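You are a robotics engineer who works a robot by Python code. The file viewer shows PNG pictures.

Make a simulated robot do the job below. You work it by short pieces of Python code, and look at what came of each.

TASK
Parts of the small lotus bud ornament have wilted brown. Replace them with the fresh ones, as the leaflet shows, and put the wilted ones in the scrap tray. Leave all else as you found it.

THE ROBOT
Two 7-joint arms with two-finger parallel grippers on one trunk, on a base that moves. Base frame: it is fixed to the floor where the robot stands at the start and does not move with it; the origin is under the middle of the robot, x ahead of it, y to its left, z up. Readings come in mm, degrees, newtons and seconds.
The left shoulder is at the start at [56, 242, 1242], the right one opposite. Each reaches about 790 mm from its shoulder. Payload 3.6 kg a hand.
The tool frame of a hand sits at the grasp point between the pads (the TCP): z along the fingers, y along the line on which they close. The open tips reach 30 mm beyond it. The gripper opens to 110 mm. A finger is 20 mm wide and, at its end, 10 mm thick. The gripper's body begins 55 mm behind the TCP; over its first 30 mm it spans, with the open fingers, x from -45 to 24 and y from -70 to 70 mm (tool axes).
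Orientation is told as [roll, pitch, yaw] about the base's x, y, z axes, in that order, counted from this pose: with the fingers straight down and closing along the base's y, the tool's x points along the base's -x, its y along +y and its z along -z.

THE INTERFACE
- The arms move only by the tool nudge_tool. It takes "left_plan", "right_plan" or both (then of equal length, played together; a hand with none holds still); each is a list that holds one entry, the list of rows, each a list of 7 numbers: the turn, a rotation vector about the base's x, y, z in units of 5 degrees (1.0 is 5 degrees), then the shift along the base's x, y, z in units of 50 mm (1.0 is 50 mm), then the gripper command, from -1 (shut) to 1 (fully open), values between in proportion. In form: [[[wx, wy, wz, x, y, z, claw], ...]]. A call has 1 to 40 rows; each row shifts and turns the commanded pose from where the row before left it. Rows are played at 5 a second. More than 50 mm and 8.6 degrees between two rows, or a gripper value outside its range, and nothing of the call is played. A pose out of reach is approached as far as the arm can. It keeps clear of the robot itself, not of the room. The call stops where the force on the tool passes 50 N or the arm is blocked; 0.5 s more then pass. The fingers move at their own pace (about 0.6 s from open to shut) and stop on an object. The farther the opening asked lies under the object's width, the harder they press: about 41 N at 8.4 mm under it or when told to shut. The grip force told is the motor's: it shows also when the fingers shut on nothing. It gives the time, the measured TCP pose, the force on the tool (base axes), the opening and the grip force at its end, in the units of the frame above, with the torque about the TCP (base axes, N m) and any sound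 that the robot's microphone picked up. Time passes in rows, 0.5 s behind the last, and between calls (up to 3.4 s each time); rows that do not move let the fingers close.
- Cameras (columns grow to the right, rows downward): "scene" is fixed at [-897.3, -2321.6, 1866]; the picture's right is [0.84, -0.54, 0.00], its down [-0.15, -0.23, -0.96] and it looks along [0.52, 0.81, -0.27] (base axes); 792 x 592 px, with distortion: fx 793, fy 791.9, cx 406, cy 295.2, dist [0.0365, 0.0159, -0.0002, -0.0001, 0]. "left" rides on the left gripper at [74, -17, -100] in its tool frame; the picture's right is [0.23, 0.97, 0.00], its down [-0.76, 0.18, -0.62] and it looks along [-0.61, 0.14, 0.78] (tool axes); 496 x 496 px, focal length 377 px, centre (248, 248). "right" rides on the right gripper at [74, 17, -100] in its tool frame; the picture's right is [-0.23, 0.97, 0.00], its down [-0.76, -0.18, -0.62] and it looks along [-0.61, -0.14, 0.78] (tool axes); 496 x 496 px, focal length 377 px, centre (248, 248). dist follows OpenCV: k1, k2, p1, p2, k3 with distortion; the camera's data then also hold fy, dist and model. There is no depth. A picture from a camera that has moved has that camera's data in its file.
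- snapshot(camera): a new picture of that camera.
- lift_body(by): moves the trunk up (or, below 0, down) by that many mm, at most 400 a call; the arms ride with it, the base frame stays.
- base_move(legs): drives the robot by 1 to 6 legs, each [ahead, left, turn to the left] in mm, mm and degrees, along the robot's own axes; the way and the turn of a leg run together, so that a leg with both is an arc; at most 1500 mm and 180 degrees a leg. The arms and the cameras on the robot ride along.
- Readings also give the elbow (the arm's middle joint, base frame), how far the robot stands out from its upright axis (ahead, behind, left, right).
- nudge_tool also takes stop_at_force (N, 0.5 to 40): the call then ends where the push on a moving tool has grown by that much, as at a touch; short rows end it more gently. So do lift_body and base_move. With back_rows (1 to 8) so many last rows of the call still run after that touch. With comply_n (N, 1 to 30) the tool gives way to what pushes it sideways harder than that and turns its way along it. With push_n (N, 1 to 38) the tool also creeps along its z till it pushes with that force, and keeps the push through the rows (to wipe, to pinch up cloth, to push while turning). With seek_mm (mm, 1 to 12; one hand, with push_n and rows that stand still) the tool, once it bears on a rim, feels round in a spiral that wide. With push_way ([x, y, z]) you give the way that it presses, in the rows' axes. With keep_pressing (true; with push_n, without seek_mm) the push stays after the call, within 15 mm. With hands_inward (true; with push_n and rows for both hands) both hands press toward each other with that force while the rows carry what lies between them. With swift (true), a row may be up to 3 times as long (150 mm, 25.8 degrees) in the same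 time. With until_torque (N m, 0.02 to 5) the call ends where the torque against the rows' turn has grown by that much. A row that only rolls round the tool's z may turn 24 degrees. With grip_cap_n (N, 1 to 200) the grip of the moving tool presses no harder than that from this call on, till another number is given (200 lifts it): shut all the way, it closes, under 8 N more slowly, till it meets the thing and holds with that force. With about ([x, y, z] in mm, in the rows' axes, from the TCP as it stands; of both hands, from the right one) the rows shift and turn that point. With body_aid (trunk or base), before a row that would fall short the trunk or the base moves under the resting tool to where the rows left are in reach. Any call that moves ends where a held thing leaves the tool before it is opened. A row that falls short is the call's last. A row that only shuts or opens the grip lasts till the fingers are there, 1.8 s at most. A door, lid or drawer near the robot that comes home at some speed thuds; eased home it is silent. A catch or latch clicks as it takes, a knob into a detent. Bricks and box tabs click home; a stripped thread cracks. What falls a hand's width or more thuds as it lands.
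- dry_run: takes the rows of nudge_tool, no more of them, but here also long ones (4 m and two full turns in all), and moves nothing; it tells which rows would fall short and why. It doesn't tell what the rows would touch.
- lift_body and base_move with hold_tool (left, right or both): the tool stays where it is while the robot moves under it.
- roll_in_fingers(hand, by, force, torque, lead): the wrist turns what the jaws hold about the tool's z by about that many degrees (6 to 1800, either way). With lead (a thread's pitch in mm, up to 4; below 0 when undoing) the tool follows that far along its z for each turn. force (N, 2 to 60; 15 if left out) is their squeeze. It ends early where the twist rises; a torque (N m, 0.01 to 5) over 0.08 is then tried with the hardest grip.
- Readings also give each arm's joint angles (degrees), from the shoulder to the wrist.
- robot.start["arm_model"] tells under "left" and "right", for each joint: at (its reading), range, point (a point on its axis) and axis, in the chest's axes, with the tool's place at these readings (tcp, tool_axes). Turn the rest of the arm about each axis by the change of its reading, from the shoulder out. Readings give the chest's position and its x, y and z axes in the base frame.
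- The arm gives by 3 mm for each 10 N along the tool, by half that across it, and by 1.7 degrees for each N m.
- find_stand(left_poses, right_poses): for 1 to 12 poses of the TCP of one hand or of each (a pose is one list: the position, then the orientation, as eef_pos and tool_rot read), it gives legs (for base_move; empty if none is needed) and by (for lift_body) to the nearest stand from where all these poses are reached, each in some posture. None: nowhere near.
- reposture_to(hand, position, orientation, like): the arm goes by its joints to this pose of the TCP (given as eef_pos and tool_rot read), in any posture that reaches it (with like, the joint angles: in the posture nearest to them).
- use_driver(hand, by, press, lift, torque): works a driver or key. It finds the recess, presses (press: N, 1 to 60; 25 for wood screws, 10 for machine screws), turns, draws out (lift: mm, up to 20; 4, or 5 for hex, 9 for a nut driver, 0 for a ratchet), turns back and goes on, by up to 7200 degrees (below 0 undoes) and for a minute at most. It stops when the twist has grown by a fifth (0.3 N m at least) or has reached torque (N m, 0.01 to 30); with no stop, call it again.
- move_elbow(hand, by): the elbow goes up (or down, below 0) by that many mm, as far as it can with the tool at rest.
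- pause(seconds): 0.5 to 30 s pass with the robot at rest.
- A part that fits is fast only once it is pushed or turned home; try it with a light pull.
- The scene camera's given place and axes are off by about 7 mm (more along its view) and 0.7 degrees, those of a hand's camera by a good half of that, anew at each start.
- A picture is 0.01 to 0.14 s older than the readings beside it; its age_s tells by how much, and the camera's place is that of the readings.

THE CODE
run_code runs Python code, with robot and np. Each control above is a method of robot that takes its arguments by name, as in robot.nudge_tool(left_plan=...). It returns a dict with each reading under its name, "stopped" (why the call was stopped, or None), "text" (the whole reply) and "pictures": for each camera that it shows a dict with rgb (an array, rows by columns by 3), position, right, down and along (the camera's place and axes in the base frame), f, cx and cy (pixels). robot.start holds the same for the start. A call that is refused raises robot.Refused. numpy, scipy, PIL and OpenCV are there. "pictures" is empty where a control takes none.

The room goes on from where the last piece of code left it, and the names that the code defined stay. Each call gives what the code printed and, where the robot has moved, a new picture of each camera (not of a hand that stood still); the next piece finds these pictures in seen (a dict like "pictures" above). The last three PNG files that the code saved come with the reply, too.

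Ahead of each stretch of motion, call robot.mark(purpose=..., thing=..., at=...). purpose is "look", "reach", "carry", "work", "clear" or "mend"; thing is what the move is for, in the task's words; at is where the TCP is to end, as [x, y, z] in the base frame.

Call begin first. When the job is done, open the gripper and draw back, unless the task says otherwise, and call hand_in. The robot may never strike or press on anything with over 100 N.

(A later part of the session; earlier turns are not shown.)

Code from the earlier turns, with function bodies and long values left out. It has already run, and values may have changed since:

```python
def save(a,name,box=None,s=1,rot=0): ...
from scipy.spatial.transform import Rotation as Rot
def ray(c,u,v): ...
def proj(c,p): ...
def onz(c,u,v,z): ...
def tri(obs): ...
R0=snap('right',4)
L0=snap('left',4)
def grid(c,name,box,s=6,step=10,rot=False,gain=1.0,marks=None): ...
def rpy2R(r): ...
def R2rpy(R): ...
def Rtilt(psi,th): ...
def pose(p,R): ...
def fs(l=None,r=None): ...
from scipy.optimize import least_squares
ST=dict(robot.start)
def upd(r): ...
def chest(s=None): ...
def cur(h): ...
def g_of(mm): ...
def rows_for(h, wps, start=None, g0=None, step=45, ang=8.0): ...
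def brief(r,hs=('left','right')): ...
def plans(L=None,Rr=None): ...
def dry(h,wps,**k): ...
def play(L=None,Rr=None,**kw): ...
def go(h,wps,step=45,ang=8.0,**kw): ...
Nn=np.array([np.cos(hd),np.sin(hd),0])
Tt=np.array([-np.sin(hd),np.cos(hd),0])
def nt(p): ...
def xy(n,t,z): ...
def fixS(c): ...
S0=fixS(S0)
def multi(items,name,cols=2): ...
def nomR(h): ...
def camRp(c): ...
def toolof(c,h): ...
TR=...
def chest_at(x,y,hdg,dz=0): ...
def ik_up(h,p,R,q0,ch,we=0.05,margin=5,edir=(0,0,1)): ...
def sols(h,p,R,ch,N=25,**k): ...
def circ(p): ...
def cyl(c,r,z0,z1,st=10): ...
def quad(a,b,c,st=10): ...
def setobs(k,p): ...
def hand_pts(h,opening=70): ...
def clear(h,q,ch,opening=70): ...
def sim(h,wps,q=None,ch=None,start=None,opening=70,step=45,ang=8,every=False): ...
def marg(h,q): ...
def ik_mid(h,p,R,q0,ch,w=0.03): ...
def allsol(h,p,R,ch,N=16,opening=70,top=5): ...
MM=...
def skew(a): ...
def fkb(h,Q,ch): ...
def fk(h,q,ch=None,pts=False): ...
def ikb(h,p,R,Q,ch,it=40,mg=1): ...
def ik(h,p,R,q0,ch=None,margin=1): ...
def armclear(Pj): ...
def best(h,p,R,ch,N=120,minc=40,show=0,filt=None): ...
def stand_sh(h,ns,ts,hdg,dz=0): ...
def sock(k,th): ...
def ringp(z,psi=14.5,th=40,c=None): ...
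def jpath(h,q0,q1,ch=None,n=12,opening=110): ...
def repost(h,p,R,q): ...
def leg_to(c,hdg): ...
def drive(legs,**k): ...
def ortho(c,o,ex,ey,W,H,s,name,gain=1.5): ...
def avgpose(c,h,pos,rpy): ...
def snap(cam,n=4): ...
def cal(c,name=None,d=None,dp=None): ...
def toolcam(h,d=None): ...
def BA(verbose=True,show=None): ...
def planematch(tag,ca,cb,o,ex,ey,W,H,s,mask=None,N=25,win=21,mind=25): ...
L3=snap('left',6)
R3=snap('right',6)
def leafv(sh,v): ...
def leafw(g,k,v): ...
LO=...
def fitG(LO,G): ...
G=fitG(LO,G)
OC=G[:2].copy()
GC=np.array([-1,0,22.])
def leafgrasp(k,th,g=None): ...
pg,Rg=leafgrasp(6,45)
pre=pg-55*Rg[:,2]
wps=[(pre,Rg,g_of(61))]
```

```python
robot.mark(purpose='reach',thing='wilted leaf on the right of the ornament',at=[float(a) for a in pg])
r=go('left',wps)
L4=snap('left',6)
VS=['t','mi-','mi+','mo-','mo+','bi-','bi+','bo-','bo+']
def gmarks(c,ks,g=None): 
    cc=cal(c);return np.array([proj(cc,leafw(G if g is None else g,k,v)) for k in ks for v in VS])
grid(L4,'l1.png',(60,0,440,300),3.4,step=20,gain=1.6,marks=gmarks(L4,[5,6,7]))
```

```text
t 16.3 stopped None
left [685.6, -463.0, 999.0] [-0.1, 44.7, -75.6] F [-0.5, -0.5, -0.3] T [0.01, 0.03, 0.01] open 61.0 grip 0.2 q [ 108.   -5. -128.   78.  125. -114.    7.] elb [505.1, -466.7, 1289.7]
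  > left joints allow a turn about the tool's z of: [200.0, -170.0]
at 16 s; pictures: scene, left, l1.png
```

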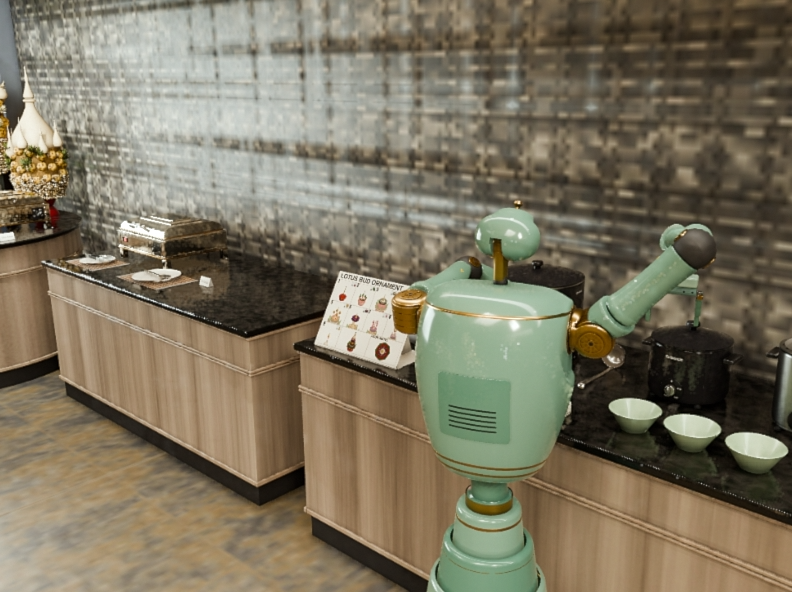

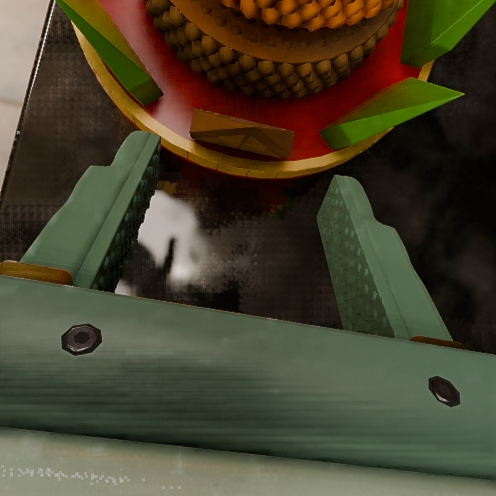

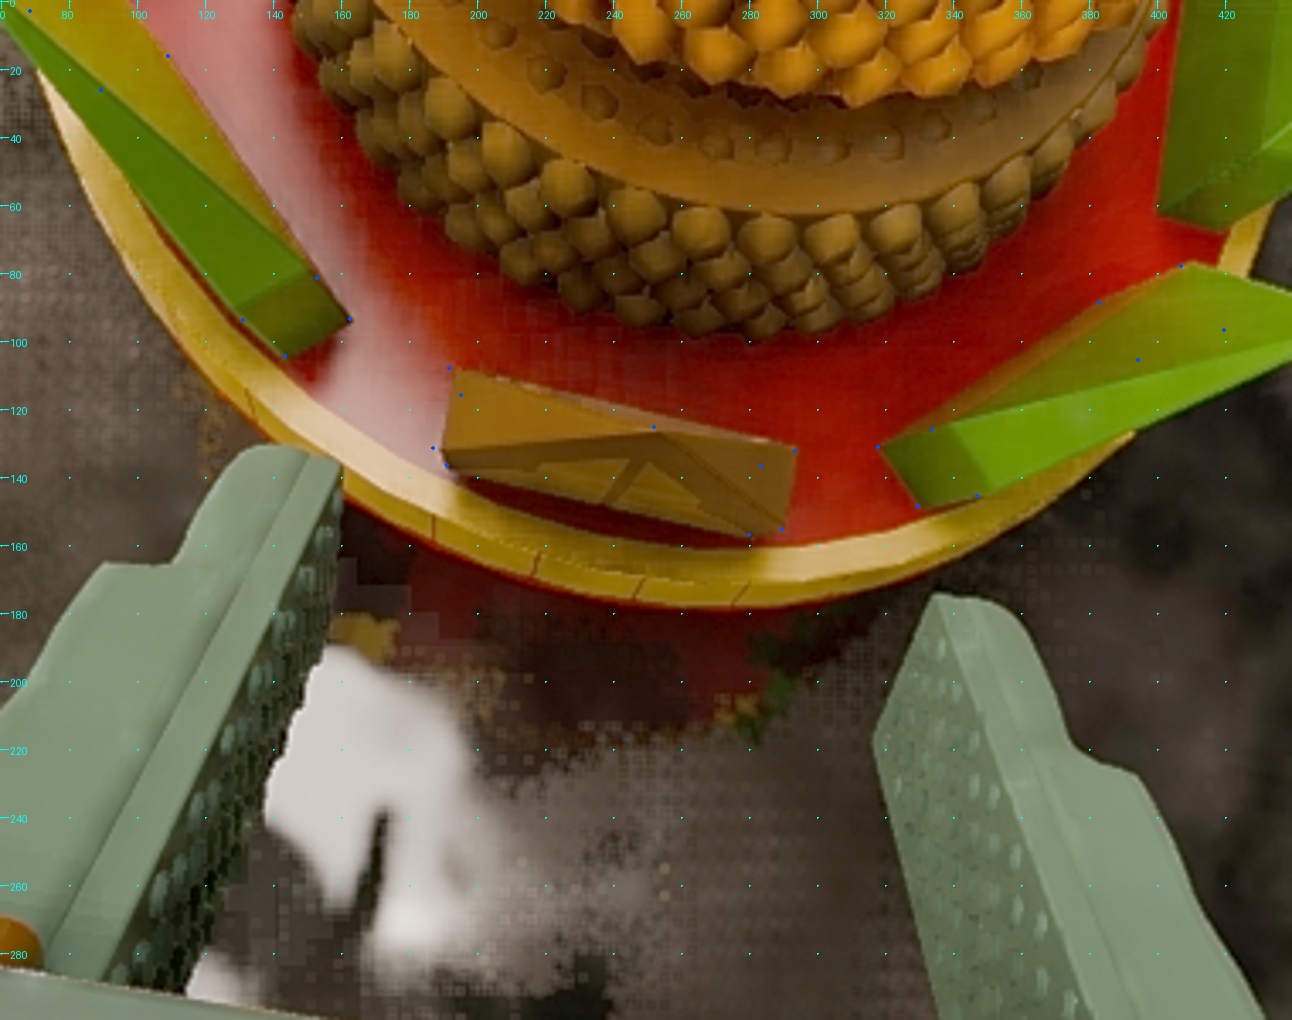

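```python
LO=[o for o in LO if not(o[0] is L3 and o[1:3] in((7,'mi-'),(4,'mi+'))) and not (o[0] is R0 and o[1:3]==(3,'mi+'))]
LO+=[(L4,6,'t',253,126.5),(L4,6,'mi-',193.5,108),(L4,6,'mo-',189.3,132),(L4,6,'mi+',294,130.7),(L4,6,'mo+',290,155.5),(L4,6,'bo+',280.5,157.5),(L4,6,'bo-',192.5,138.5),
(L4,5,'mi+',151,77.7),(L4,5,'mo+',129,91),(L4,5,'bi+',163,94),(L4,5,'bo+',142.5,105),(L4,7,'bi-',318.7,130.5),(L4,7,'bo-',331,149),(L4,7,'mi-',338,123.5),(L4,7,'mo-',351.5,143.5),(L4,7,'mi+',410,76),(L4,7,'t',465,93.5),(L4,0,'bi-',400,62.5),(L4,0,'bo-',417.5,68)]
G=fitG(LO,G)
POSE={}
def upd(r):
    for k,v in r.items():
        if k not in('pictures',): ST[k]=v
    for h in('left','right'):
        if h+'_eef_pos' not in r: continue
        p,R=np.array(r[h+'_eef_pos'],float),rpy2R(r[h+'_tool_rot'])
        c=r.get('pictures',{}).get(h)
        if c is not None: c=avgpose(dict(c),h,r[h+'_eef_pos'],r[h+'_tool_rot']);p,R=c['tp'],c['tR']
        POSE[h]=(p,R)
    return r
def cur(h): return POSE[h]
POSE['left']=(L4['tp'],L4['tR']);POSE['right']=(R3['tp'],R3['tR'])
print(POSE['left'][0],fk('left',ST['left_joint angles'])[0],toolof(seen['left'],'left')[0])
pg,Rg=leafgrasp(6,45);print(pg)
r=go('left',[(pg,Rg,None,20)],stop_at_force=5)
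L5=snap('left',6);print(cur('left')[0])
grid(L5,'l1.png',(60,0,440,300),3.4,step=20,gain=1.6,marks=gmarks(L5,[5,6,7]))
```

```text
[648.08, -320.71, 921.03, 14.34, 82.85, 94.55, 23.48, 20.24, 87.88, 99.72, 24.08, 110.58, 64.83] [ 530.3 -491.6  921. ] rms 0.6948662494637595 [((0, 'mi-'), np.float64(-2.1)), ((6, 't'), np.float64(1.6)), ((5, 'mi+'), np.float64(-2.1)), ((5, 'mi+'), np.float64(-1.4)), ((5, 'mo+'), np.float64(-2.6)), ((3, 'mi+'), np.float64(-1.4)), ((3, 'mi+'), np.float64(1.3)), ((5, 't'), np.float64(2.0)), ((1, 't'), np.float64(-1.3))]
[ 685.7 -464.   998.9] [ 683.3 -462.9  998.7] [ 685.9 -465.   998.8]
[ 674.8 -425.4  956.8]
t 19.0 stopped None
left [671.7, -425.4, 957.0] [0.0, 45.5, -75.6] F [-0.4, 0.6, 0.5] T [0.01, 0.02, 0.01] open 61.0 grip 0.1 q [ 100.    0. -127.   77.  115. -114.    6.] elb [495.3, -437.0, 1245.1]
  > left joints allow a turn about the tool's z of: [190.0, -170.0]
[ 671.7 -425.4  957. ]
at 19 s; pictures: scene, left, l1.png
```

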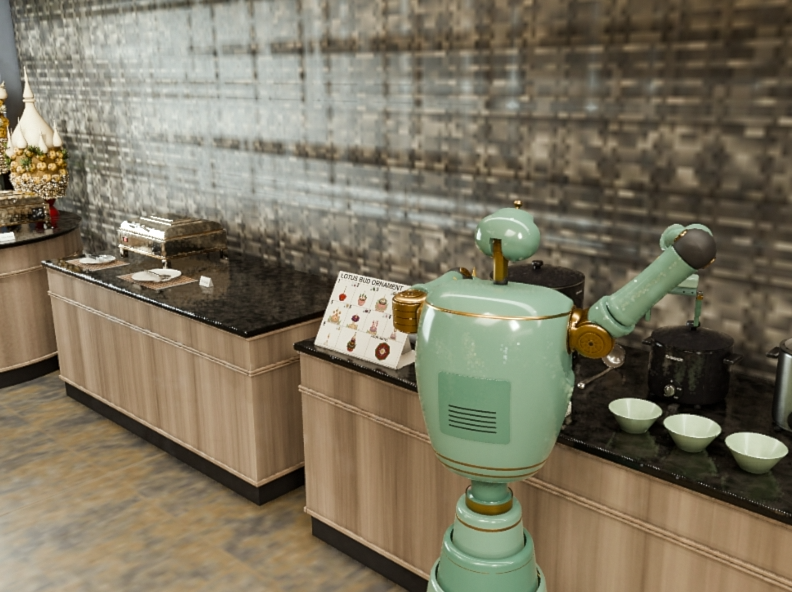

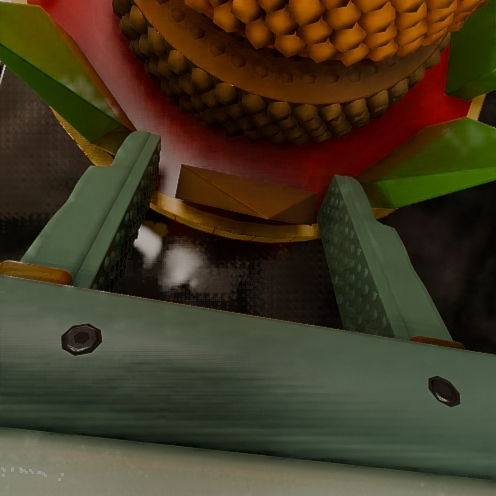

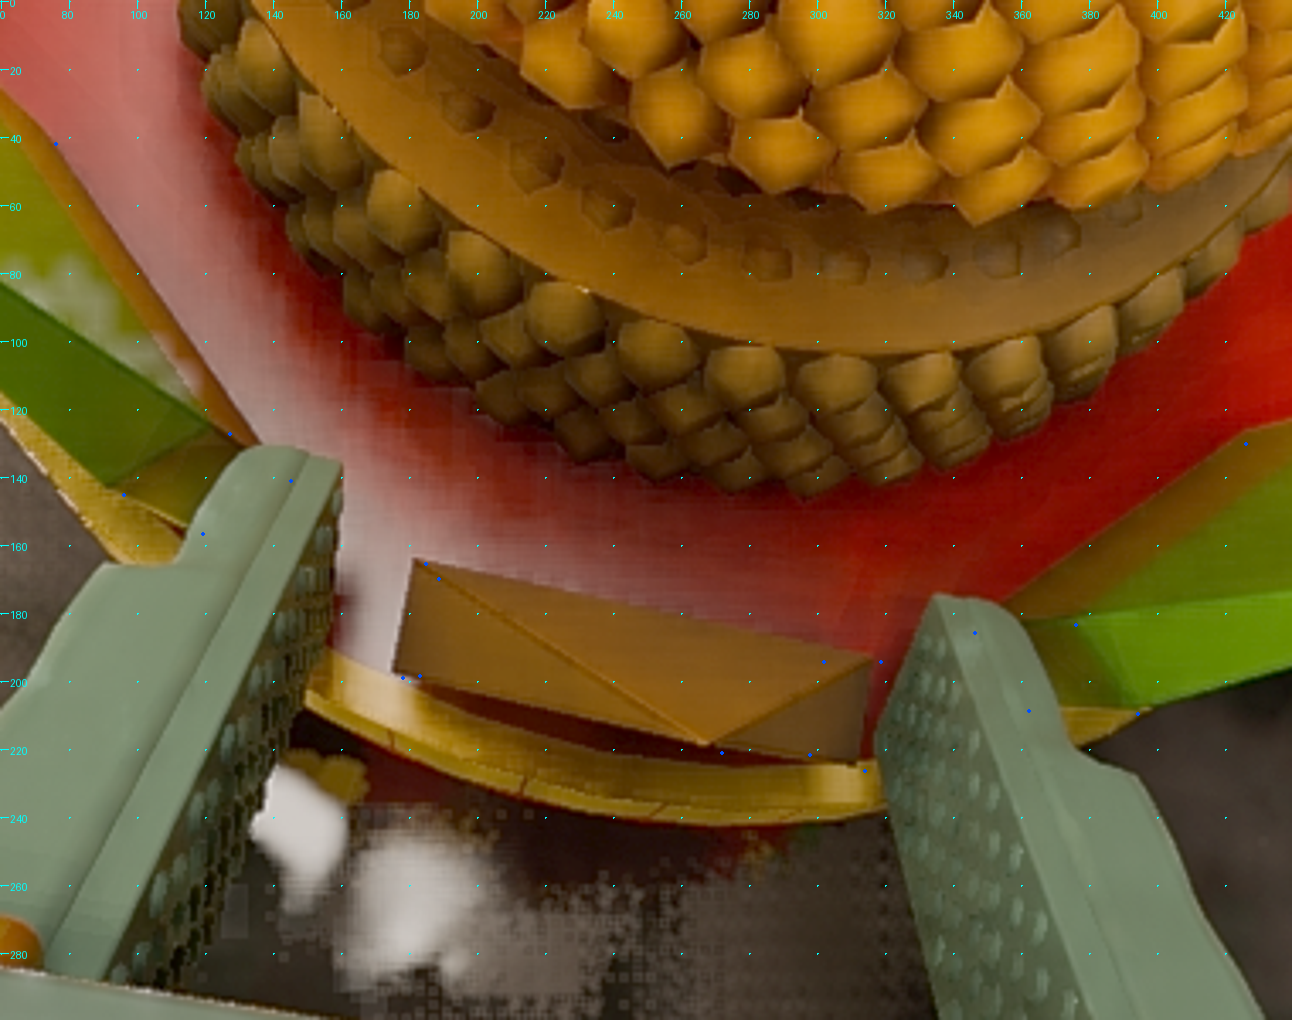

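```python
def leaf_local(v):  # leaf frame: origin at centre of the widest rectangle; x outward, y tangential, z up
    return leafv(G[4:],v)-np.array([(G[8]+G[9])/2,0,G[7]])
def leaf_in_tool(obs,th,h='left',prior=3.):
    c=toolcam(h);Rn=Rtilt(180,th).T
    def f(x):
        R=Rn@Rot.from_rotvec(np.radians(x[3:])).as_matrix()
        return np.r_[np.concatenate([proj(c,x[:3]+R@leaf_local(v))-[a,b] for v,a,b in obs]),x[3:]/prior]
    s=least_squares(f,np.r_[GC,0,0,0]);x=s.x;print('leaf in tool',np.round(x,2).tolist(),'res',np.round(s.fun[:-3],1).tolist());return x[:3],Rn@Rot.from_rotvec(np.radians(x[3:])).as_matrix()
lp,lR=leaf_in_tool([('mi-',181,163.3),('mo-',175,197),('mi+',316.7,193),('mo+',311.5,223.7),('t',268,218.3)],45)
p,R=cur('left');print('world',p+R@lp,'model',leafw(G,6,'mi-')/4+leafw(G,6,'mi+')/4+leafw(G,6,'mo-')/4+leafw(G,6,'mo+')/4, R@(lp-GC))
c=toolcam('left');print(proj(c,[[9.7,-30.5,30],[9.7,30.5,30],[-9.7,30.5,30]]))
```

```text
leaf in tool [-0.72, 1.56, 20.77, -0.04, -0.48, -0.02] res [0.4, 0.0, -0.2, -0.0, -0.3, -0.8, 0.2, 0.8, 0.0, 0.0]
world [ 669.7 -411.2  941.9] model [ 671.3 -411.6  941.3] [ 1.7 -0.3  1.1]
[[162.  134.8]
 [333.3 172.9]
 [314.9 216.8]]
at 19 s; pictures: none, as the robot has not moved
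```

```python
robot.mark(purpose='reach',thing='wilted leaf on the right of the ornament',at=[float(a) for a in pg])
p,R=cur('left');p1=p+R@[0,1.5,0.5]
rows=rows_for('left',[(p1,None,None)])+[[0.]*6+[-1.]]
r=play(rows,grip_cap_n=28)
L6=snap('left',4);TEACH={6:cur('left')}
robot.mark(purpose='carry',thing='wilted leaf',at=[float(a) for a in p1+[0,0,28]])
r=go('left',[(cur('left')[0]+[0,0,28],None,None,7)],stop_at_force=3.5)
L7=snap('left',6)
multi([(L6,(100,40,400,280),2.3,dict(step=20,gain=1.6)),(L7,(100,40,400,280),2.3,dict(step=20,gain=1.6))],'l1.png')
```

```text
t 19.9 stopped None
left [673.6, -424.3, 956.2] [0.0, 45.4, -75.6] F [0.0, 0.0, 2.3] T [0.01, 0.01, 0.0] open 46.7 grip 25.2 q [ 100.    1. -127.   77.  115. -114.    6.] elb [494.9, -435.6, 1246.5]
  > left joints allow a turn about the tool's z of: [190.0, -170.0]
t 21.5 stopped None
left [674.3, -423.5, 983.6] [0.1, 45.3, -75.6] F [-0.4, 0.8, -0.3] T [0.01, -0.01, -0.03] open 46.7 grip 26.0 q [ 104.    1. -126.   79.  118. -116.    6.] elb [491.0, -432.8, 1268.4]
  > left joints allow a turn about the tool's z of: [200.0, -170.0]
at 22 s; pictures: scene, left, l1.png
```

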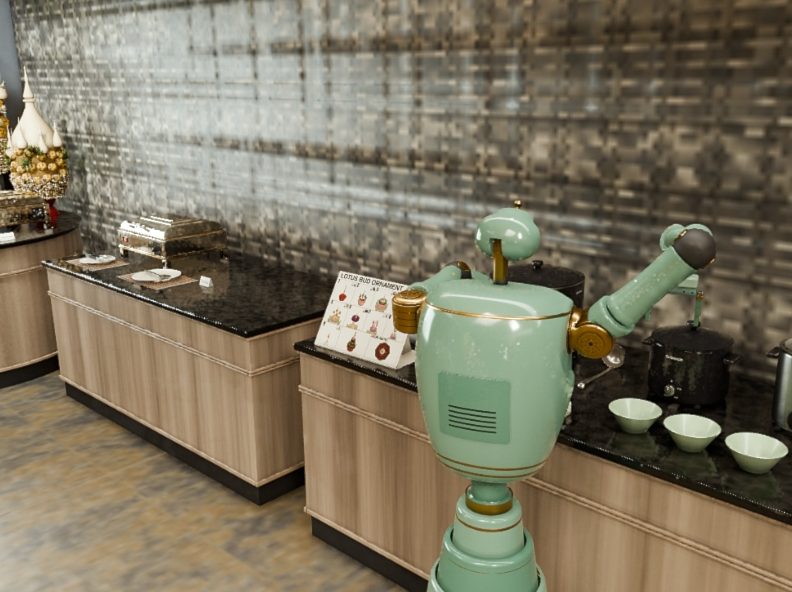

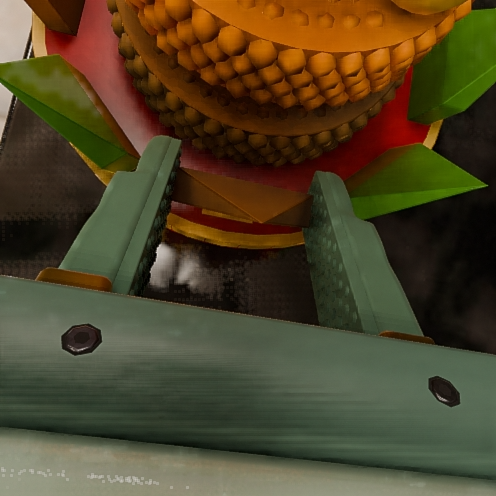

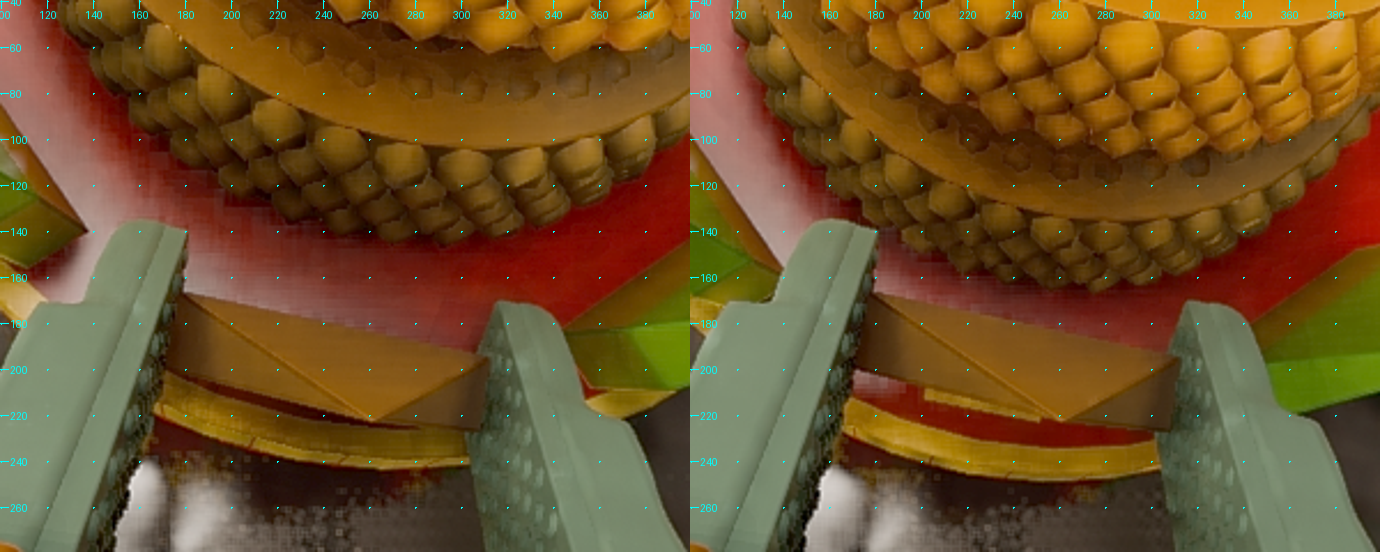

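```python
S4p=snap('scene',6)
grid(S4p,'s1.png',(230,320,450,592),4.5,step=10,gain=1.5)
Sc=cal(S4p)
def onn(c,u,v,n0=0,t0=None):
    o,d=ray(c,u,v);return nt(o+d*(t0-o@Tt)/(d@Tt))
print(proj(Sc,xy(423,283,846)))
```

```text
[294.3 343. ]
at 22 s; pictures: s1.png
```

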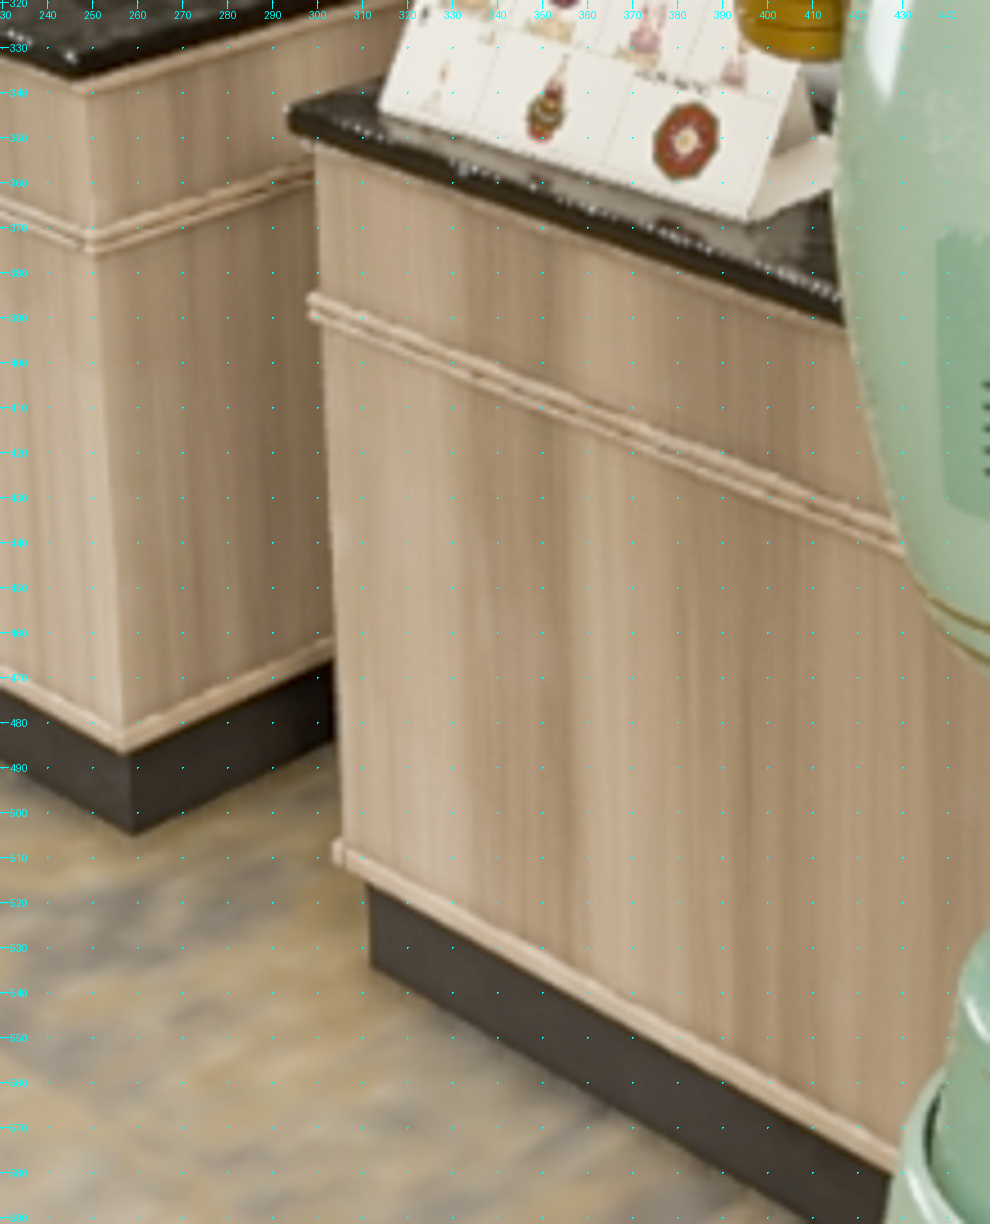

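```python
def ikc(h,p,R,q,ch,gain=0.25):
    # least-norm step plus a push away from joint ends, like the robot seems to do
    rg=MM[h]['rg'];q=np.array(q,float)
    push=np.clip(25-(q-rg[:,0]),0,None)-np.clip(25-(rg[:,1]-q),0,None);push[3]=0
    return ik(h,p,R,q+gain*push,ch)
def sim(h,wps,q=None,ch=None,start=None,opening=60,step=45,ang=8,lim=90):
    q=np.array(ST[h+'_joint angles'] if q is None else q,float);ch=ch or chest()
    p,R=start or fk(h,q,ch)
    for w in wps:
        rows=rows_for(h,[w],start=(p,R),step=step,ang=ang);worst={};em=0;dq=0
        for r in rows:
            p=p+np.array(r[3:6])*50;R=Rot.from_rotvec(np.radians(np.array(r[:3])*5)).as_matrix()@R
            q0=q;q,e=ikc(h,p,R,q,ch);em=max(em,e);dq=max(dq,np.abs(q-q0).max())
            for o,v in clear(h,q,ch,opening).items(): worst[o]=min(worst.get(o,(1e9,)),v)
        print(np.round(nt(p)),len(rows),'r q',np.round(q),'err',round(em,1),'dq',round(dq),'E',np.round(nt(fk(h,q,ch,True)[2][3])),{o:(round(v[0]),v[1]) for o,v in worst.items() if v[0]<lim})
    return q
TC=np.array([831,-108.]);TU=np.array([0.967,-0.254]);TV=np.array([0.254,0.967])
def trayp(u,v,z): a=TC+u*TU+v*TV;return xy(a[0],a[1],z)
c2,CH2=stand_sh('left',383,30,-67.7,0);print(nt(c2))
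pf,Rf=leafgrasp(4,45);pl,Rl=leafgrasp(2,58)
qf=best('left',pf,Rf,CH2,N=300,show=3,filt=lambda Q:(Q[:,4]>0)&(Q[:,5]<0)&(Q[:,1]<60))[0]
Rb=Rtilt(12.8,45);pB=xy(1079,47,889)-Rb@GC
print('front->tray->B->front')
q=sim('left',[(pf+[0,0,35],None,None),(xy(390,-470,1080),None,None),(xy(520,-330,1190),Rtilt(5,50),None),(xy(780,-170,1160),None,None),(trayp(80,72,1000),None,None),(trayp(80,72,905),None,None),(trayp(70,72,1000),None,None),(pB-55*Rb[:,2],Rb,None),(pB,None,None),(pB-40*Nn,None,None),(pB-40*Nn+[0,0,50],None,None),(xy(800,-130,1170),None,None),(xy(520,-330,1190),None,None),(xy(400,-470,1080),Rf,None),(pf,None,None)],q=qf,ch=CH2)
print('front->left')
q=sim('left',[(pf-70*Rf[:,2],None,None),(xy(400,-400,1100),Rtilt(-30,55),None),(pl-70*Rl[:,2],Rl,None),(pl,None,None),(pl+[0,0,40],None,None),(xy(560,-330,1150),None,None),(xy(780,-170,1160),Rtilt(-10,58),None),(trayp(80,10,905),None,None)],q=q,ch=CH2)
```

```text
[136.5  62.7   0. ]
     [  88.   13. -108.   63.  105. -127.    0.] m 36 c 104 E [ 457. -270. 1192.]
     [  89.   13. -108.   63.  105. -126.    0.] m 36 c 104 E [ 457. -271. 1193.]
     [  89.   13. -109.   63.  105. -126.    0.] m 36 c 104 E [ 457. -271. 1194.]
front->tray->B->front
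[ 422. -488.  992.] 1 r q [  92.   15. -108.   66.  110. -131.    3.] err 0.0 dq 5 E [ 465. -271. 1214.] {'stack': (27, 'hand')}
[ 390. -470. 1080.] 3 r q [ 105.   13. -111.   75.  130. -141.   14.] err 0.0 dq 7 E [ 459. -271. 1284.] {'stack': (36, 'hand')}
[ 520. -330. 1190.] 5 r q [ 132.   51. -114.  121.  141. -146.   10.] err 0.0 dq 13 E [ 628. -128. 1358.] {'stack': (24, 'hand')}
[ 780. -170. 1160.] 7 r q [ 149.  112. -116.  124.  104. -147.  -52.] err 0.0 dq 14 E [ 676.  104. 1160.] {'leaflet': (25, 'upper')}
[ 927.  -59. 1000.] 6 r q [ 151.  136. -117.   98.   58.  -92. -116.] err 0.0 dq 14 E [ 608.  161. 1068.] {'leaflet': (-45, 'upper')}
[927. -59. 905.] 3 r q [ 150.  138. -129.   89.   47.  -72. -117.] err 0.0 dq 7 E [ 597.  165. 1057.] {'leaflet': (-35, 'upper'), 'counter': (34, 'hand')}
[ 917.  -56. 1000.] 3 r q [ 142.  134. -116.  100.   60.  -88. -111.] err 0.0 dq 6 E [ 611.  182. 1090.] {'leaflet': (-45, 'upper'), 'counter': (66, 'hand')}
[1025.   50.  944.] 4 r q [ 143.  131. -117.   66.   52.  -57. -133.] err 0.0 dq 11 E [ 624.  169. 1098.] {'leaflet': (-45, 'upper'), 'counter': (74, 'hand')}
[1064.   48.  905.] 2 r q [ 156.  121. -131.   40.   57.  -41. -147.] err 0.0 dq 15 E [ 655.  112. 1110.] {'leaflet': (-31, 'upper'), 'counter': (35, 'hand')}
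[1024.   48.  905.] 1 r q [ 143.  129. -126.   61.   50.  -48. -130.] err 0.0 dq 21 E [ 628.  164. 1100.] {'leaflet': (-39, 'upper'), 'counter': (35, 'hand')}
[1024.   48.  955.] 2 r q [ 137.  129. -117.   68.   55.  -56. -128.] err 0.0 dq 4 E [ 629.  179. 1118.] {'leaflet': (-31, 'upper'), 'counter': (60, 'hand')}
[ 800. -130. 1170.] 8 r q [ 124.  114.  -96.  126.   97. -138.  -51.] err 0.0 dq 13 E [ 670.  146. 1193.] {'leaflet': (-37, 'upper')}
[ 520. -330. 1190.] 8 r q [ -35.  140.   46.  118.  137. -129.    7.] err 0.0 dq 83 E [ 584. -133. 1419.] {'stack': (86, 'hand'), 'leaflet': (55, 'hand')}
[ 400. -470. 1080.] 5 r q [ -65.  146.   66.  101.  121. -127.    7.] err 95.0 dq 27 E [ 561. -216. 1321.] {'stack': (6, 'hand')}
[ 422. -488.  957.] 3 r q [-65. 146.  49. 101. 104. -99.  -3.] err 130.9 dq 10 E [ 565. -215. 1313.] {'stack': (-6, 'hand')}
front->left
[ 373. -486. 1006.] 4 r q [-65. 146.  58. 104. 103. -96.  -4.] err 102.6 dq 3 E [ 563. -216. 1317.] {'stack': (-3, 'hand')}
[ 400. -400. 1100.] 5 r q [ -62.  142.   67.  119.  104. -109.  -27.] err 77.8 dq 7 E [ 577. -200. 1331.] {'stack': (35, 'hand')}
[ 536. -351. 1019.] 6 r q [ -62.  100.   53.  126.   76.  -60. -116.] err 0.0 dq 19 E [ 693.  -16. 1254.] {'stack': (48, 'hand'), 'leaflet': (47, 'hand')}
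[ 534. -388.  960.] 2 r q [ -65.  113.   43.  115.   64.  -44. -109.] err 0.0 dq 8 E [ 676.  -79. 1267.] {'stack': (18, 'hand'), 'leaflet': (23, 'fore'), 'counter': (87, 'hand')}
[ 534. -388. 1000.] 1 r q [ -56.  111.   40.  117.   73.  -48. -113.] err 0.0 dq 9 E [ 678.  -66. 1285.] {'stack': (26, 'hand'), 'leaflet': (50, 'fore')}
[ 560. -330. 1150.] 4 r q [ -23.   93.   41.  126.  107.  -84. -123.] err 0.0 dq 10 E [ 696.   24. 1265.] {'stack': (38, 'hand'), 'leaflet': (61, 'hand')}
[ 780. -170. 1160.] 9 r q [ -30.   66.   69.  120.  110. -140.  -74.] err 0.0 dq 10 E [ 673.  110. 1153.] {'leaflet': (18, 'upper')}
[ 911. -119.  905.] 7 r q [ -13.   41.   51.   85.   56.  -85. -139.] err 0.0 dq 11 E [ 597.  105. 1025.] {'leaflet': (-40, 'upper'), 'counter': (33, 'hand')}
at 22 s; pictures: none, as the robot has not moved
```

```python
from scipy.ndimage import map_coordinates
def ikc(h,p,R,q,ch,gain=0.0): return ik(h,p,R,q,ch)
def elb(h,q,dz,ch):
    p,R,Pj=fk(h,q,ch,True);z1=Pj[3][2]+dz;q=np.array(q,float)
    for i in range(400):
        a,b,Pj,Ax=fkb(h,q,ch);e=z1-Pj[0,3,2]
        if abs(e)<1.5: break
        J=np.concatenate([np.cross(Ax,a[:,None]-Pj),Ax*300],2).transpose(0,2,1)[0];nv=np.linalg.svd(J)[2][-1]
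        d=(np.cross(Ax[0,:3],Pj[0,3]-Pj[0,:3])[:,2]*nv[:3]).sum()
        q2,er=ik(h,p,R,q+nv*np.sign(d*e)*1.0,ch)
        if er>1 or np.abs(q2-q).max()<0.05: break
        q=q2
    return q
for hdg,ns,ts,dz in((-67.7,383,30,15),(-55,376,30,15),(-78,380,30,15)):
    c2,CH2=stand_sh('left',ns,ts,hdg,dz);print('=====',hdg,nt(c2))
    qf=ik('left',pf,Rf,[88,13,-108,63,105,-127,0],CH2)[0]
    q=sim('left',[(pf+[0,0,35],None,None),(xy(400,-450,1050),None,None),(xy(470,-340,1080),Rtilt(0,45),None),(xy(620,-320,1100),Rtilt(0,45),None),(xy(800,-260,1100),None,None),(trayp(80,72,1000),None,None),(trayp(80,72,905),None,None),(trayp(70,72,980),None,None),(pB-55*Rb[:,2],Rb,None),(pB,None,None)],q=qf,ch=CH2)
```

```text
===== -67.7 [136.5  62.7   0. ]
[ 422. -488.  992.] 1 r q [  90.   14. -107.   65.  108. -129.    2.] err 0.0 dq 5 E [ 462. -271. 1219.] {'stack': (27, 'hand')}
[ 400. -450. 1050.] 2 r q [ 101.   17. -111.   81.  125. -139.   17.] err 0.0 dq 9 E [ 477. -268. 1273.] {'stack': (33, 'hand')}
[ 470. -340. 1080.] 3 r q [ 110.   41. -115.  123.  121. -141.   21.] err 0.0 dq 16 E [ 594. -196. 1308.] {'stack': (38, 'hand')}
[ 620. -320. 1100.] 4 r q [ 104.   71. -104.  125.  100. -135.  -13.] err 0.0 dq 11 E [ 681.  -66. 1268.] {'stack': (57, 'hand'), 'leaflet': (36, 'hand')}
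[ 800. -260. 1100.] 5 r q [ 102.   96. -100.  112.   74. -100.  -61.] err 0.0 dq 10 E [ 694.   66. 1252.] {'stack': (86, 'hand'), 'leaflet': (7, 'hand'), 'pot': (67, 'hand')}
[ 927.  -59. 1000.] 6 r q [  98.  122. -113.   99.   53.  -51.  -94.] err 0.0 dq 9 E [ 645.  201. 1240.] {'leaflet': (84, 'upper')}
[927. -59. 905.] 3 r q [ 111.  117. -138.   88.   35.  -41.  -81.] err 0.0 dq 9 E [ 658.  171. 1205.] {'leaflet': (56, 'upper'), 'counter': (35, 'hand')}
[917. -56. 980.] 2 r q [  98.  122. -117.  100.   48.  -49.  -89.] err 0.0 dq 11 E [ 645.  201. 1238.] {'leaflet': (68, 'fore'), 'counter': (72, 'hand')}
[1025.   50.  944.] 4 r q [  99.  113. -131.   64.   60.  -27. -102.] err 0.0 dq 11 E [ 668.  158. 1233.] {'leaflet': (82, 'fore'), 'counter': (74, 'hand')}
[1064.   48.  905.] 2 r q [  54.   83. -146.   35.   59.   10.  -61.] err 0.0 dq 43 E [ 691.   36. 1202.] {'leaflet': (63, 'upper'), 'counter': (35, 'hand')}
===== -55 [128.4   7.7   0. ]
[ 422. -488.  992.] 1 r q [  90.    3. -107.   66.  107. -130.    2.] err 0.0 dq 6 E [ 461. -269. 1215.] {'stack': (27, 'hand')}
[ 400. -450. 1050.] 2 r q [ 100.    5. -110.   81.  125. -139.   17.] err 0.0 dq 9 E [ 476. -267. 1272.] {'stack': (33, 'hand')}
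[ 470. -340. 1080.] 3 r q [ 109.   30. -112.  123.  120. -140.   20.] err 0.0 dq 16 E [ 592. -191. 1309.] {'stack': (38, 'hand')}
[ 620. -320. 1100.] 4 r q [  99.   60.  -99.  124.   98. -134.  -15.] err 0.0 dq 11 E [ 676.  -61. 1264.] {'stack': (57, 'hand'), 'leaflet': (36, 'hand')}
[ 800. -260. 1100.] 5 r q [ 93.  84. -92. 111.  73. -99. -63.] err 0.0 dq 10 E [ 687.   67. 1253.] {'stack': (86, 'hand'), 'leaflet': (7, 'hand'), 'pot': (67, 'hand')}
[ 927.  -59. 1000.] 6 r q [  84.  107. -105.   97.   52.  -46.  -91.] err 0.0 dq 9 E [ 646.  190. 1263.] {'leaflet': (89, 'fore')}
[927. -59. 905.] 3 r q [  85.   96. -125.   86.   29.  -35.  -65.] err 0.0 dq 11 E [ 669.  140. 1242.] {'leaflet': (80, 'fore'), 'counter': (35, 'hand')}
[917. -56. 980.] 2 r q [  86.  107. -110.   98.   47.  -45.  -85.] err 0.0 dq 12 E [ 646.  189. 1258.] {'leaflet': (83, 'fore'), 'counter': (72, 'hand')}
[1025.   50.  944.] 4 r q [  80.   96. -120.   61.   63.  -21.  -99.] err 0.0 dq 12 E [ 669.  140. 1245.] {'counter': (74, 'hand')}
[1064.   48.  905.] 2 r q [  47.   77. -102.   29.  136.  -13. -164.] err 0.0 dq 54 E [ 677.   69. 1180.] {'leaflet': (43, 'upper'), 'counter': (35, 'hand')}
===== -78 [143.4 106.2   0. ]
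[ 422. -488.  992.] 1 r q [  91.   24. -108.   65.  108. -128.    1.] err 0.0 dq 5 E [ 461. -271. 1222.] {'stack': (27, 'hand')}
[ 400. -450. 1050.] 2 r q [ 101.   27. -112.   81.  125. -139.   17.] err 0.0 dq 9 E [ 477. -268. 1273.] {'stack': (33, 'hand')}
[ 470. -340. 1080.] 3 r q [ 112.   52. -118.  123.  121. -143.   22.] err 0.0 dq 16 E [ 595. -194. 1302.] {'stack': (38, 'hand')}
[ 620. -320. 1100.] 4 r q [ 108.   82. -108.  124.   99. -135.  -13.] err 0.0 dq 11 E [ 679.  -64. 1263.] {'stack': (57, 'hand'), 'leaflet': (36, 'hand')}
[ 800. -260. 1100.] 5 r q [ 111.  107. -105.  112.   73. -103.  -63.] err 0.0 dq 10 E [ 690.   67. 1233.] {'stack': (86, 'hand'), 'leaflet': (7, 'hand'), 'pot': (67, 'hand')}
[ 927.  -59. 1000.] 6 r q [ 109.  136. -113.   98.   54.  -58. -103.] err 0.0 dq 8 E [ 631.  208. 1197.] {'leaflet': (40, 'upper')}
[927. -59. 905.] 3 r q [ 122.  135. -130.   88.   40.  -48. -100.] err 0.0 dq 6 E [ 629.  187. 1150.] {'leaflet': (-6, 'upper'), 'counter': (35, 'hand')}
[917. -56. 980.] 2 r q [ 111.  137. -116.   99.   50.  -57. -100.] err 0.0 dq 7 E [ 628.  210. 1191.] {'leaflet': (14, 'upper'), 'counter': (72, 'hand')}
[1025.   50.  944.] 4 r q [ 114.  130. -123.   63.   60.  -38. -117.] err 0.0 dq 11 E [ 648.  175. 1185.] {'leaflet': (32, 'upper'), 'counter': (74, 'hand')}
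[1064.   48.  905.] 2 r q [ 135.  119. -141.   33.   78.  -27. -145.] err 0.0 dq 20 E [ 667.  100. 1152.] {'leaflet': (18, 'upper'), 'counter': (35, 'hand')}
at 22 s; pictures: none, as the robot has not moved
```

```python
def base_now():
    x,y,h=ST['robot x, y, heading'];return np.array([x,y,0.]),h
def Rz(a): return Rot.from_euler('z',a,degrees=True).as_matrix()
def simdrive(legs,qs,dz=0,n=14,opening=50):
    c,h=base_now();out={}
    for lg in legs:
        for i in range(n*5):
            h+=lg[2]/n/10;c=c+Rz(h)@np.array([lg[0],lg[1],0])/n/5;h+=lg[2]/n/10
            if i%5==4:
                ch=chest_at(c[0],c[1],h,dz);s=''
                for hd_,q in qs.items():
                    s+=f" {hd_} {np.round(nt(fk(hd_,q,ch)[0]))} {({o:(round(v[0]),v[1]) for o,v in clear(hd_,q,ch,opening).items() if v[0]<100})}"
                print(np.round(nt(c))[:2],round(h),s)
c2,CH2=stand_sh('left',378,35,-62,0);print(nt(c2))
pT=xy(430,-300,1150);RT=Rtilt(5,45)
c4,h4=base_now();M=Rz(h4+62)
pT4=c4+M@(pT-np.r_[c2,0]);RT4=M@RT;print(nt(pT4))
p,R=cur('left')
wA=[(p+[0,0,25]-25*Tt,None,None)]
wB=[(xy(440,-660,1100),None,None),(pT4,RT4,None)]
q=sim('left',wA+wB,opening=48)
simdrive([leg_to(c2,-62)],{'left':q,'right':ST['right_joint angles']})
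q=sim('left',[(xy(640,-310,1170),Rtilt(0,47),None),(xy(830,-220,1130),Rtilt(0,50),None),(trayp(78,72,1000),None,None),(trayp(78,72,905),None,None)],q=q,ch=CH2)
```

```text
[129.5  43.    0. ]
[ 375.6 -544.8 1150. ]
[ 526. -623. 1009.] 1 r q [ 107.   -2. -125.   79.  124. -118.    8.] err 0.0 dq 6 E [ 350. -572. 1284.] {'stack': (46, 'hand')}
[ 440. -660. 1100.] 3 r q [ 126.   -1. -122.  103.  142. -120.   21.] err 0.0 dq 9 E [ 319. -579. 1387.] {'stack': (57, 'hand')}
[ 376. -545. 1150.] 4 r q [ 137.   25. -125.  126.  137. -123.   17.] err 0.0 dq 7 E [ 233. -461. 1423.] {'stack': (68, 'hand')}
[  21. -827.] 28  left [ 367. -526. 1150.] {'stack': (77, 'hand')} right [  405. -1158.  1240.] {}
[ -22. -765.] 21  left [ 359. -508. 1150.] {'stack': (83, 'hand')} right [  320. -1140.  1240.] {}
[ -56. -699.] 14  left [ 352. -489. 1150.] {'stack': (88, 'hand')} right [  238. -1112.  1240.] {}
[ -82. -629.] 7  left [ 348. -470. 1150.] {'stack': (93, 'hand')} right [  160. -1074.  1240.] {}
[-100. -556.] 0  left [ 347. -450. 1150.] {'stack': (97, 'hand')} right [   87. -1027.  1240.] {}
[-108. -482.] -7  left [ 347. -430. 1150.] {} right [  20. -972. 1240.] {}
[-108. -407.] -14  left [ 351. -411. 1150.] {} right [ -39. -909. 1240.] {}
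[ -99. -332.] -21  left [ 356. -392. 1150.] {} right [ -91. -839. 1240.] {}
[ -81. -260.] -27  left [ 364. -373. 1150.] {} right [-134. -764. 1240.] {}
[ -54. -190.] -34  left [ 374. -356. 1150.] {} right [-167. -684. 1240.] {}
[ -19. -124.] -41  left [ 386. -340. 1150.] {} right [-191. -601. 1240.] {}
[ 24. -62.] -48  left [ 399. -326. 1150.] {} right [-204. -515. 1240.] {}
[73. -6.] -55  left [ 415. -313. 1150.] {} right [-207. -429. 1240.] {}
[130.  43.] -62  left [ 431. -302. 1150.] {} right [-200. -342. 1240.] {}
[ 640. -310. 1170.] 5 r q [ 133.   67. -120.  122.  110. -129.  -25.] err 0.0 dq 12 E [ 675.  -31. 1318.] {'leaflet': (67, 'hand')}
[ 830. -220. 1130.] 5 r q [ 132.   97. -116.  107.   84. -106.  -75.] err 0.0 dq 11 E [ 684.   98. 1225.] {'leaflet': (66, 'hand')}
[ 925.  -58. 1000.] 6 r q [ 131.  123. -120.   96.   64.  -74. -113.] err 0.0 dq 7 E [ 625.  201. 1143.] {'leaflet': (-13, 'upper')}
[925. -58. 905.] 3 r q [ 138.  124. -139.   88.   52.  -57. -112.] err 0.0 dq 7 E [ 623.  188. 1121.] {'leaflet': (-33, 'upper'), 'counter': (34, 'hand')}
at 22 s; pictures: none, as the robot has not moved
```

```python
robot.mark(purpose='carry',thing='wilted leaf',at=[float(a) for a in trayp(78,72,905)])
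r=go('left',wA);L8=snap('left',6)
pT=xy(430,-300,1110);pT4=c4+M@(pT-np.r_[c2,0])
wB=[(xy(430,-650,1080),None,None),(pT4,RT4,None)]
q=sim('left',wB,opening=48)
grid(L8,'l1.png',(140,60,360,240),6,step=10,gain=1.6)
```

```text
t 22.2 stopped None
left [681.6, -447.6, 1007.5] [0.2, 45.4, -75.5] F [0.4, -0.9, -1.0] T [0.03, 0.0, 0.0] open 46.7 grip 25.5 q [ 107.   -2. -125.   79.  124. -118.    8.] elb [499.4, -449.9, 1284.0]
  > left joints allow a turn about the tool's z of: [200.0, -170.0]
[ 430. -650. 1080.] 3 r q [ 124.    1. -124.  106.  139. -118.   23.] err 0.0 dq 10 E [ 321. -570. 1377.] {'stack': (54, 'hand')}
[ 376. -545. 1110.] 3 r q [ 132.   23. -127.  127.  130. -120.   20.] err 0.0 dq 8 E [ 253. -463. 1401.] {'stack': (67, 'hand')}
at 22 s; pictures: scene, left, l1.png
```

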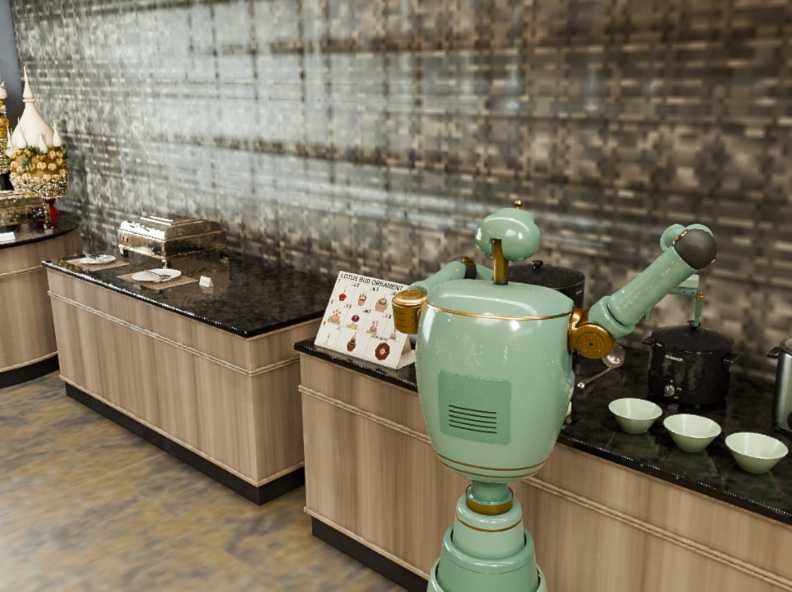

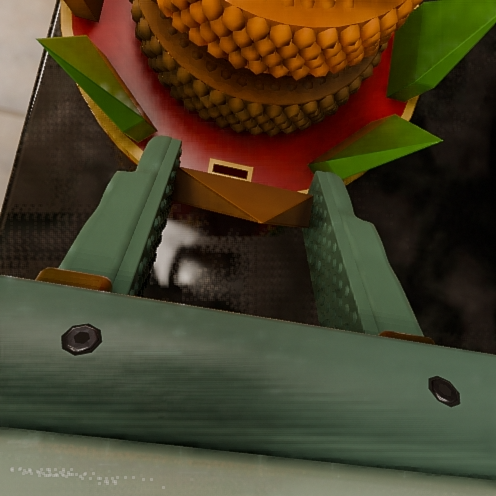

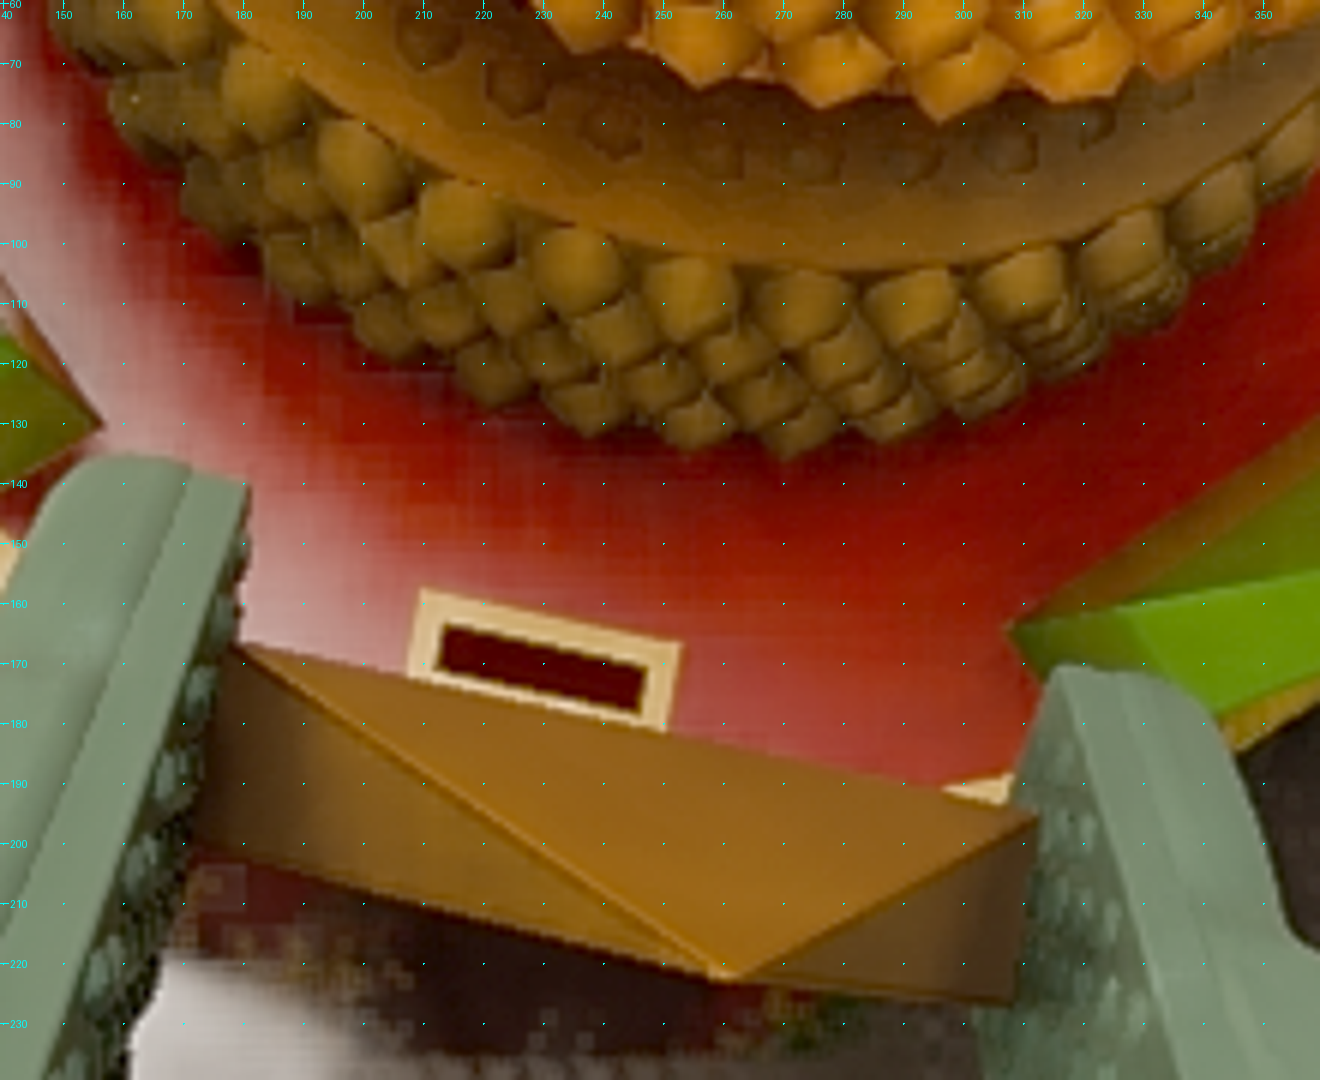

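```python
c=cal(L8);sl=[onz(c,u,v,G[2]+0.5) for u,v in[(213.3,163.2),(247.3,170.5),(246,178.6),(212,171)]]
sc_=np.mean(sl,0);print(sc_,np.linalg.norm(sl[0]-sl[1]),np.linalg.norm(sl[1]-sl[2]),'r',np.linalg.norm(sc_[:2]-OC),np.degrees(np.arctan2(*(sc_[:2]-OC)[::-1])),np.degrees(np.arctan2(*(sl[1]-sl[0])[:2][::-1])))
lpH,lRH=leaf_in_tool([('mi-',179,166.3),('mi+',312.5,195.5),('mo+',308,226.5),('t',260.5,222.7)],45)
r=go('left',wB)
```

```text
[ 668.9 -405.2  921.5] 18.69362830259136 4.591413220483012 r 87.0316490720739 -76.0799034738562 14.499418859479462
leaf in tool [-2.52, 0.82, 21.6, 0.43, -0.18, -0.27] res [0.1, 0.1, 0.1, -0.5, -0.3, 0.4, 0.0, -0.0]
t 24.2 stopped None
left [513.2, -417.6, 1111.8] [0.1, 44.8, -78.5] F [0.6, -0.1, 0.0] T [0.01, -0.02, -0.02] open 46.7 grip 25.8 q [ 133.   23. -128.  128.  130. -118.   19.] elb [370.8, -376.9, 1408.4]
  > left joints allow a turn about the tool's z of: [220.0, -170.0]
at 24 s; pictures: scene, left
```

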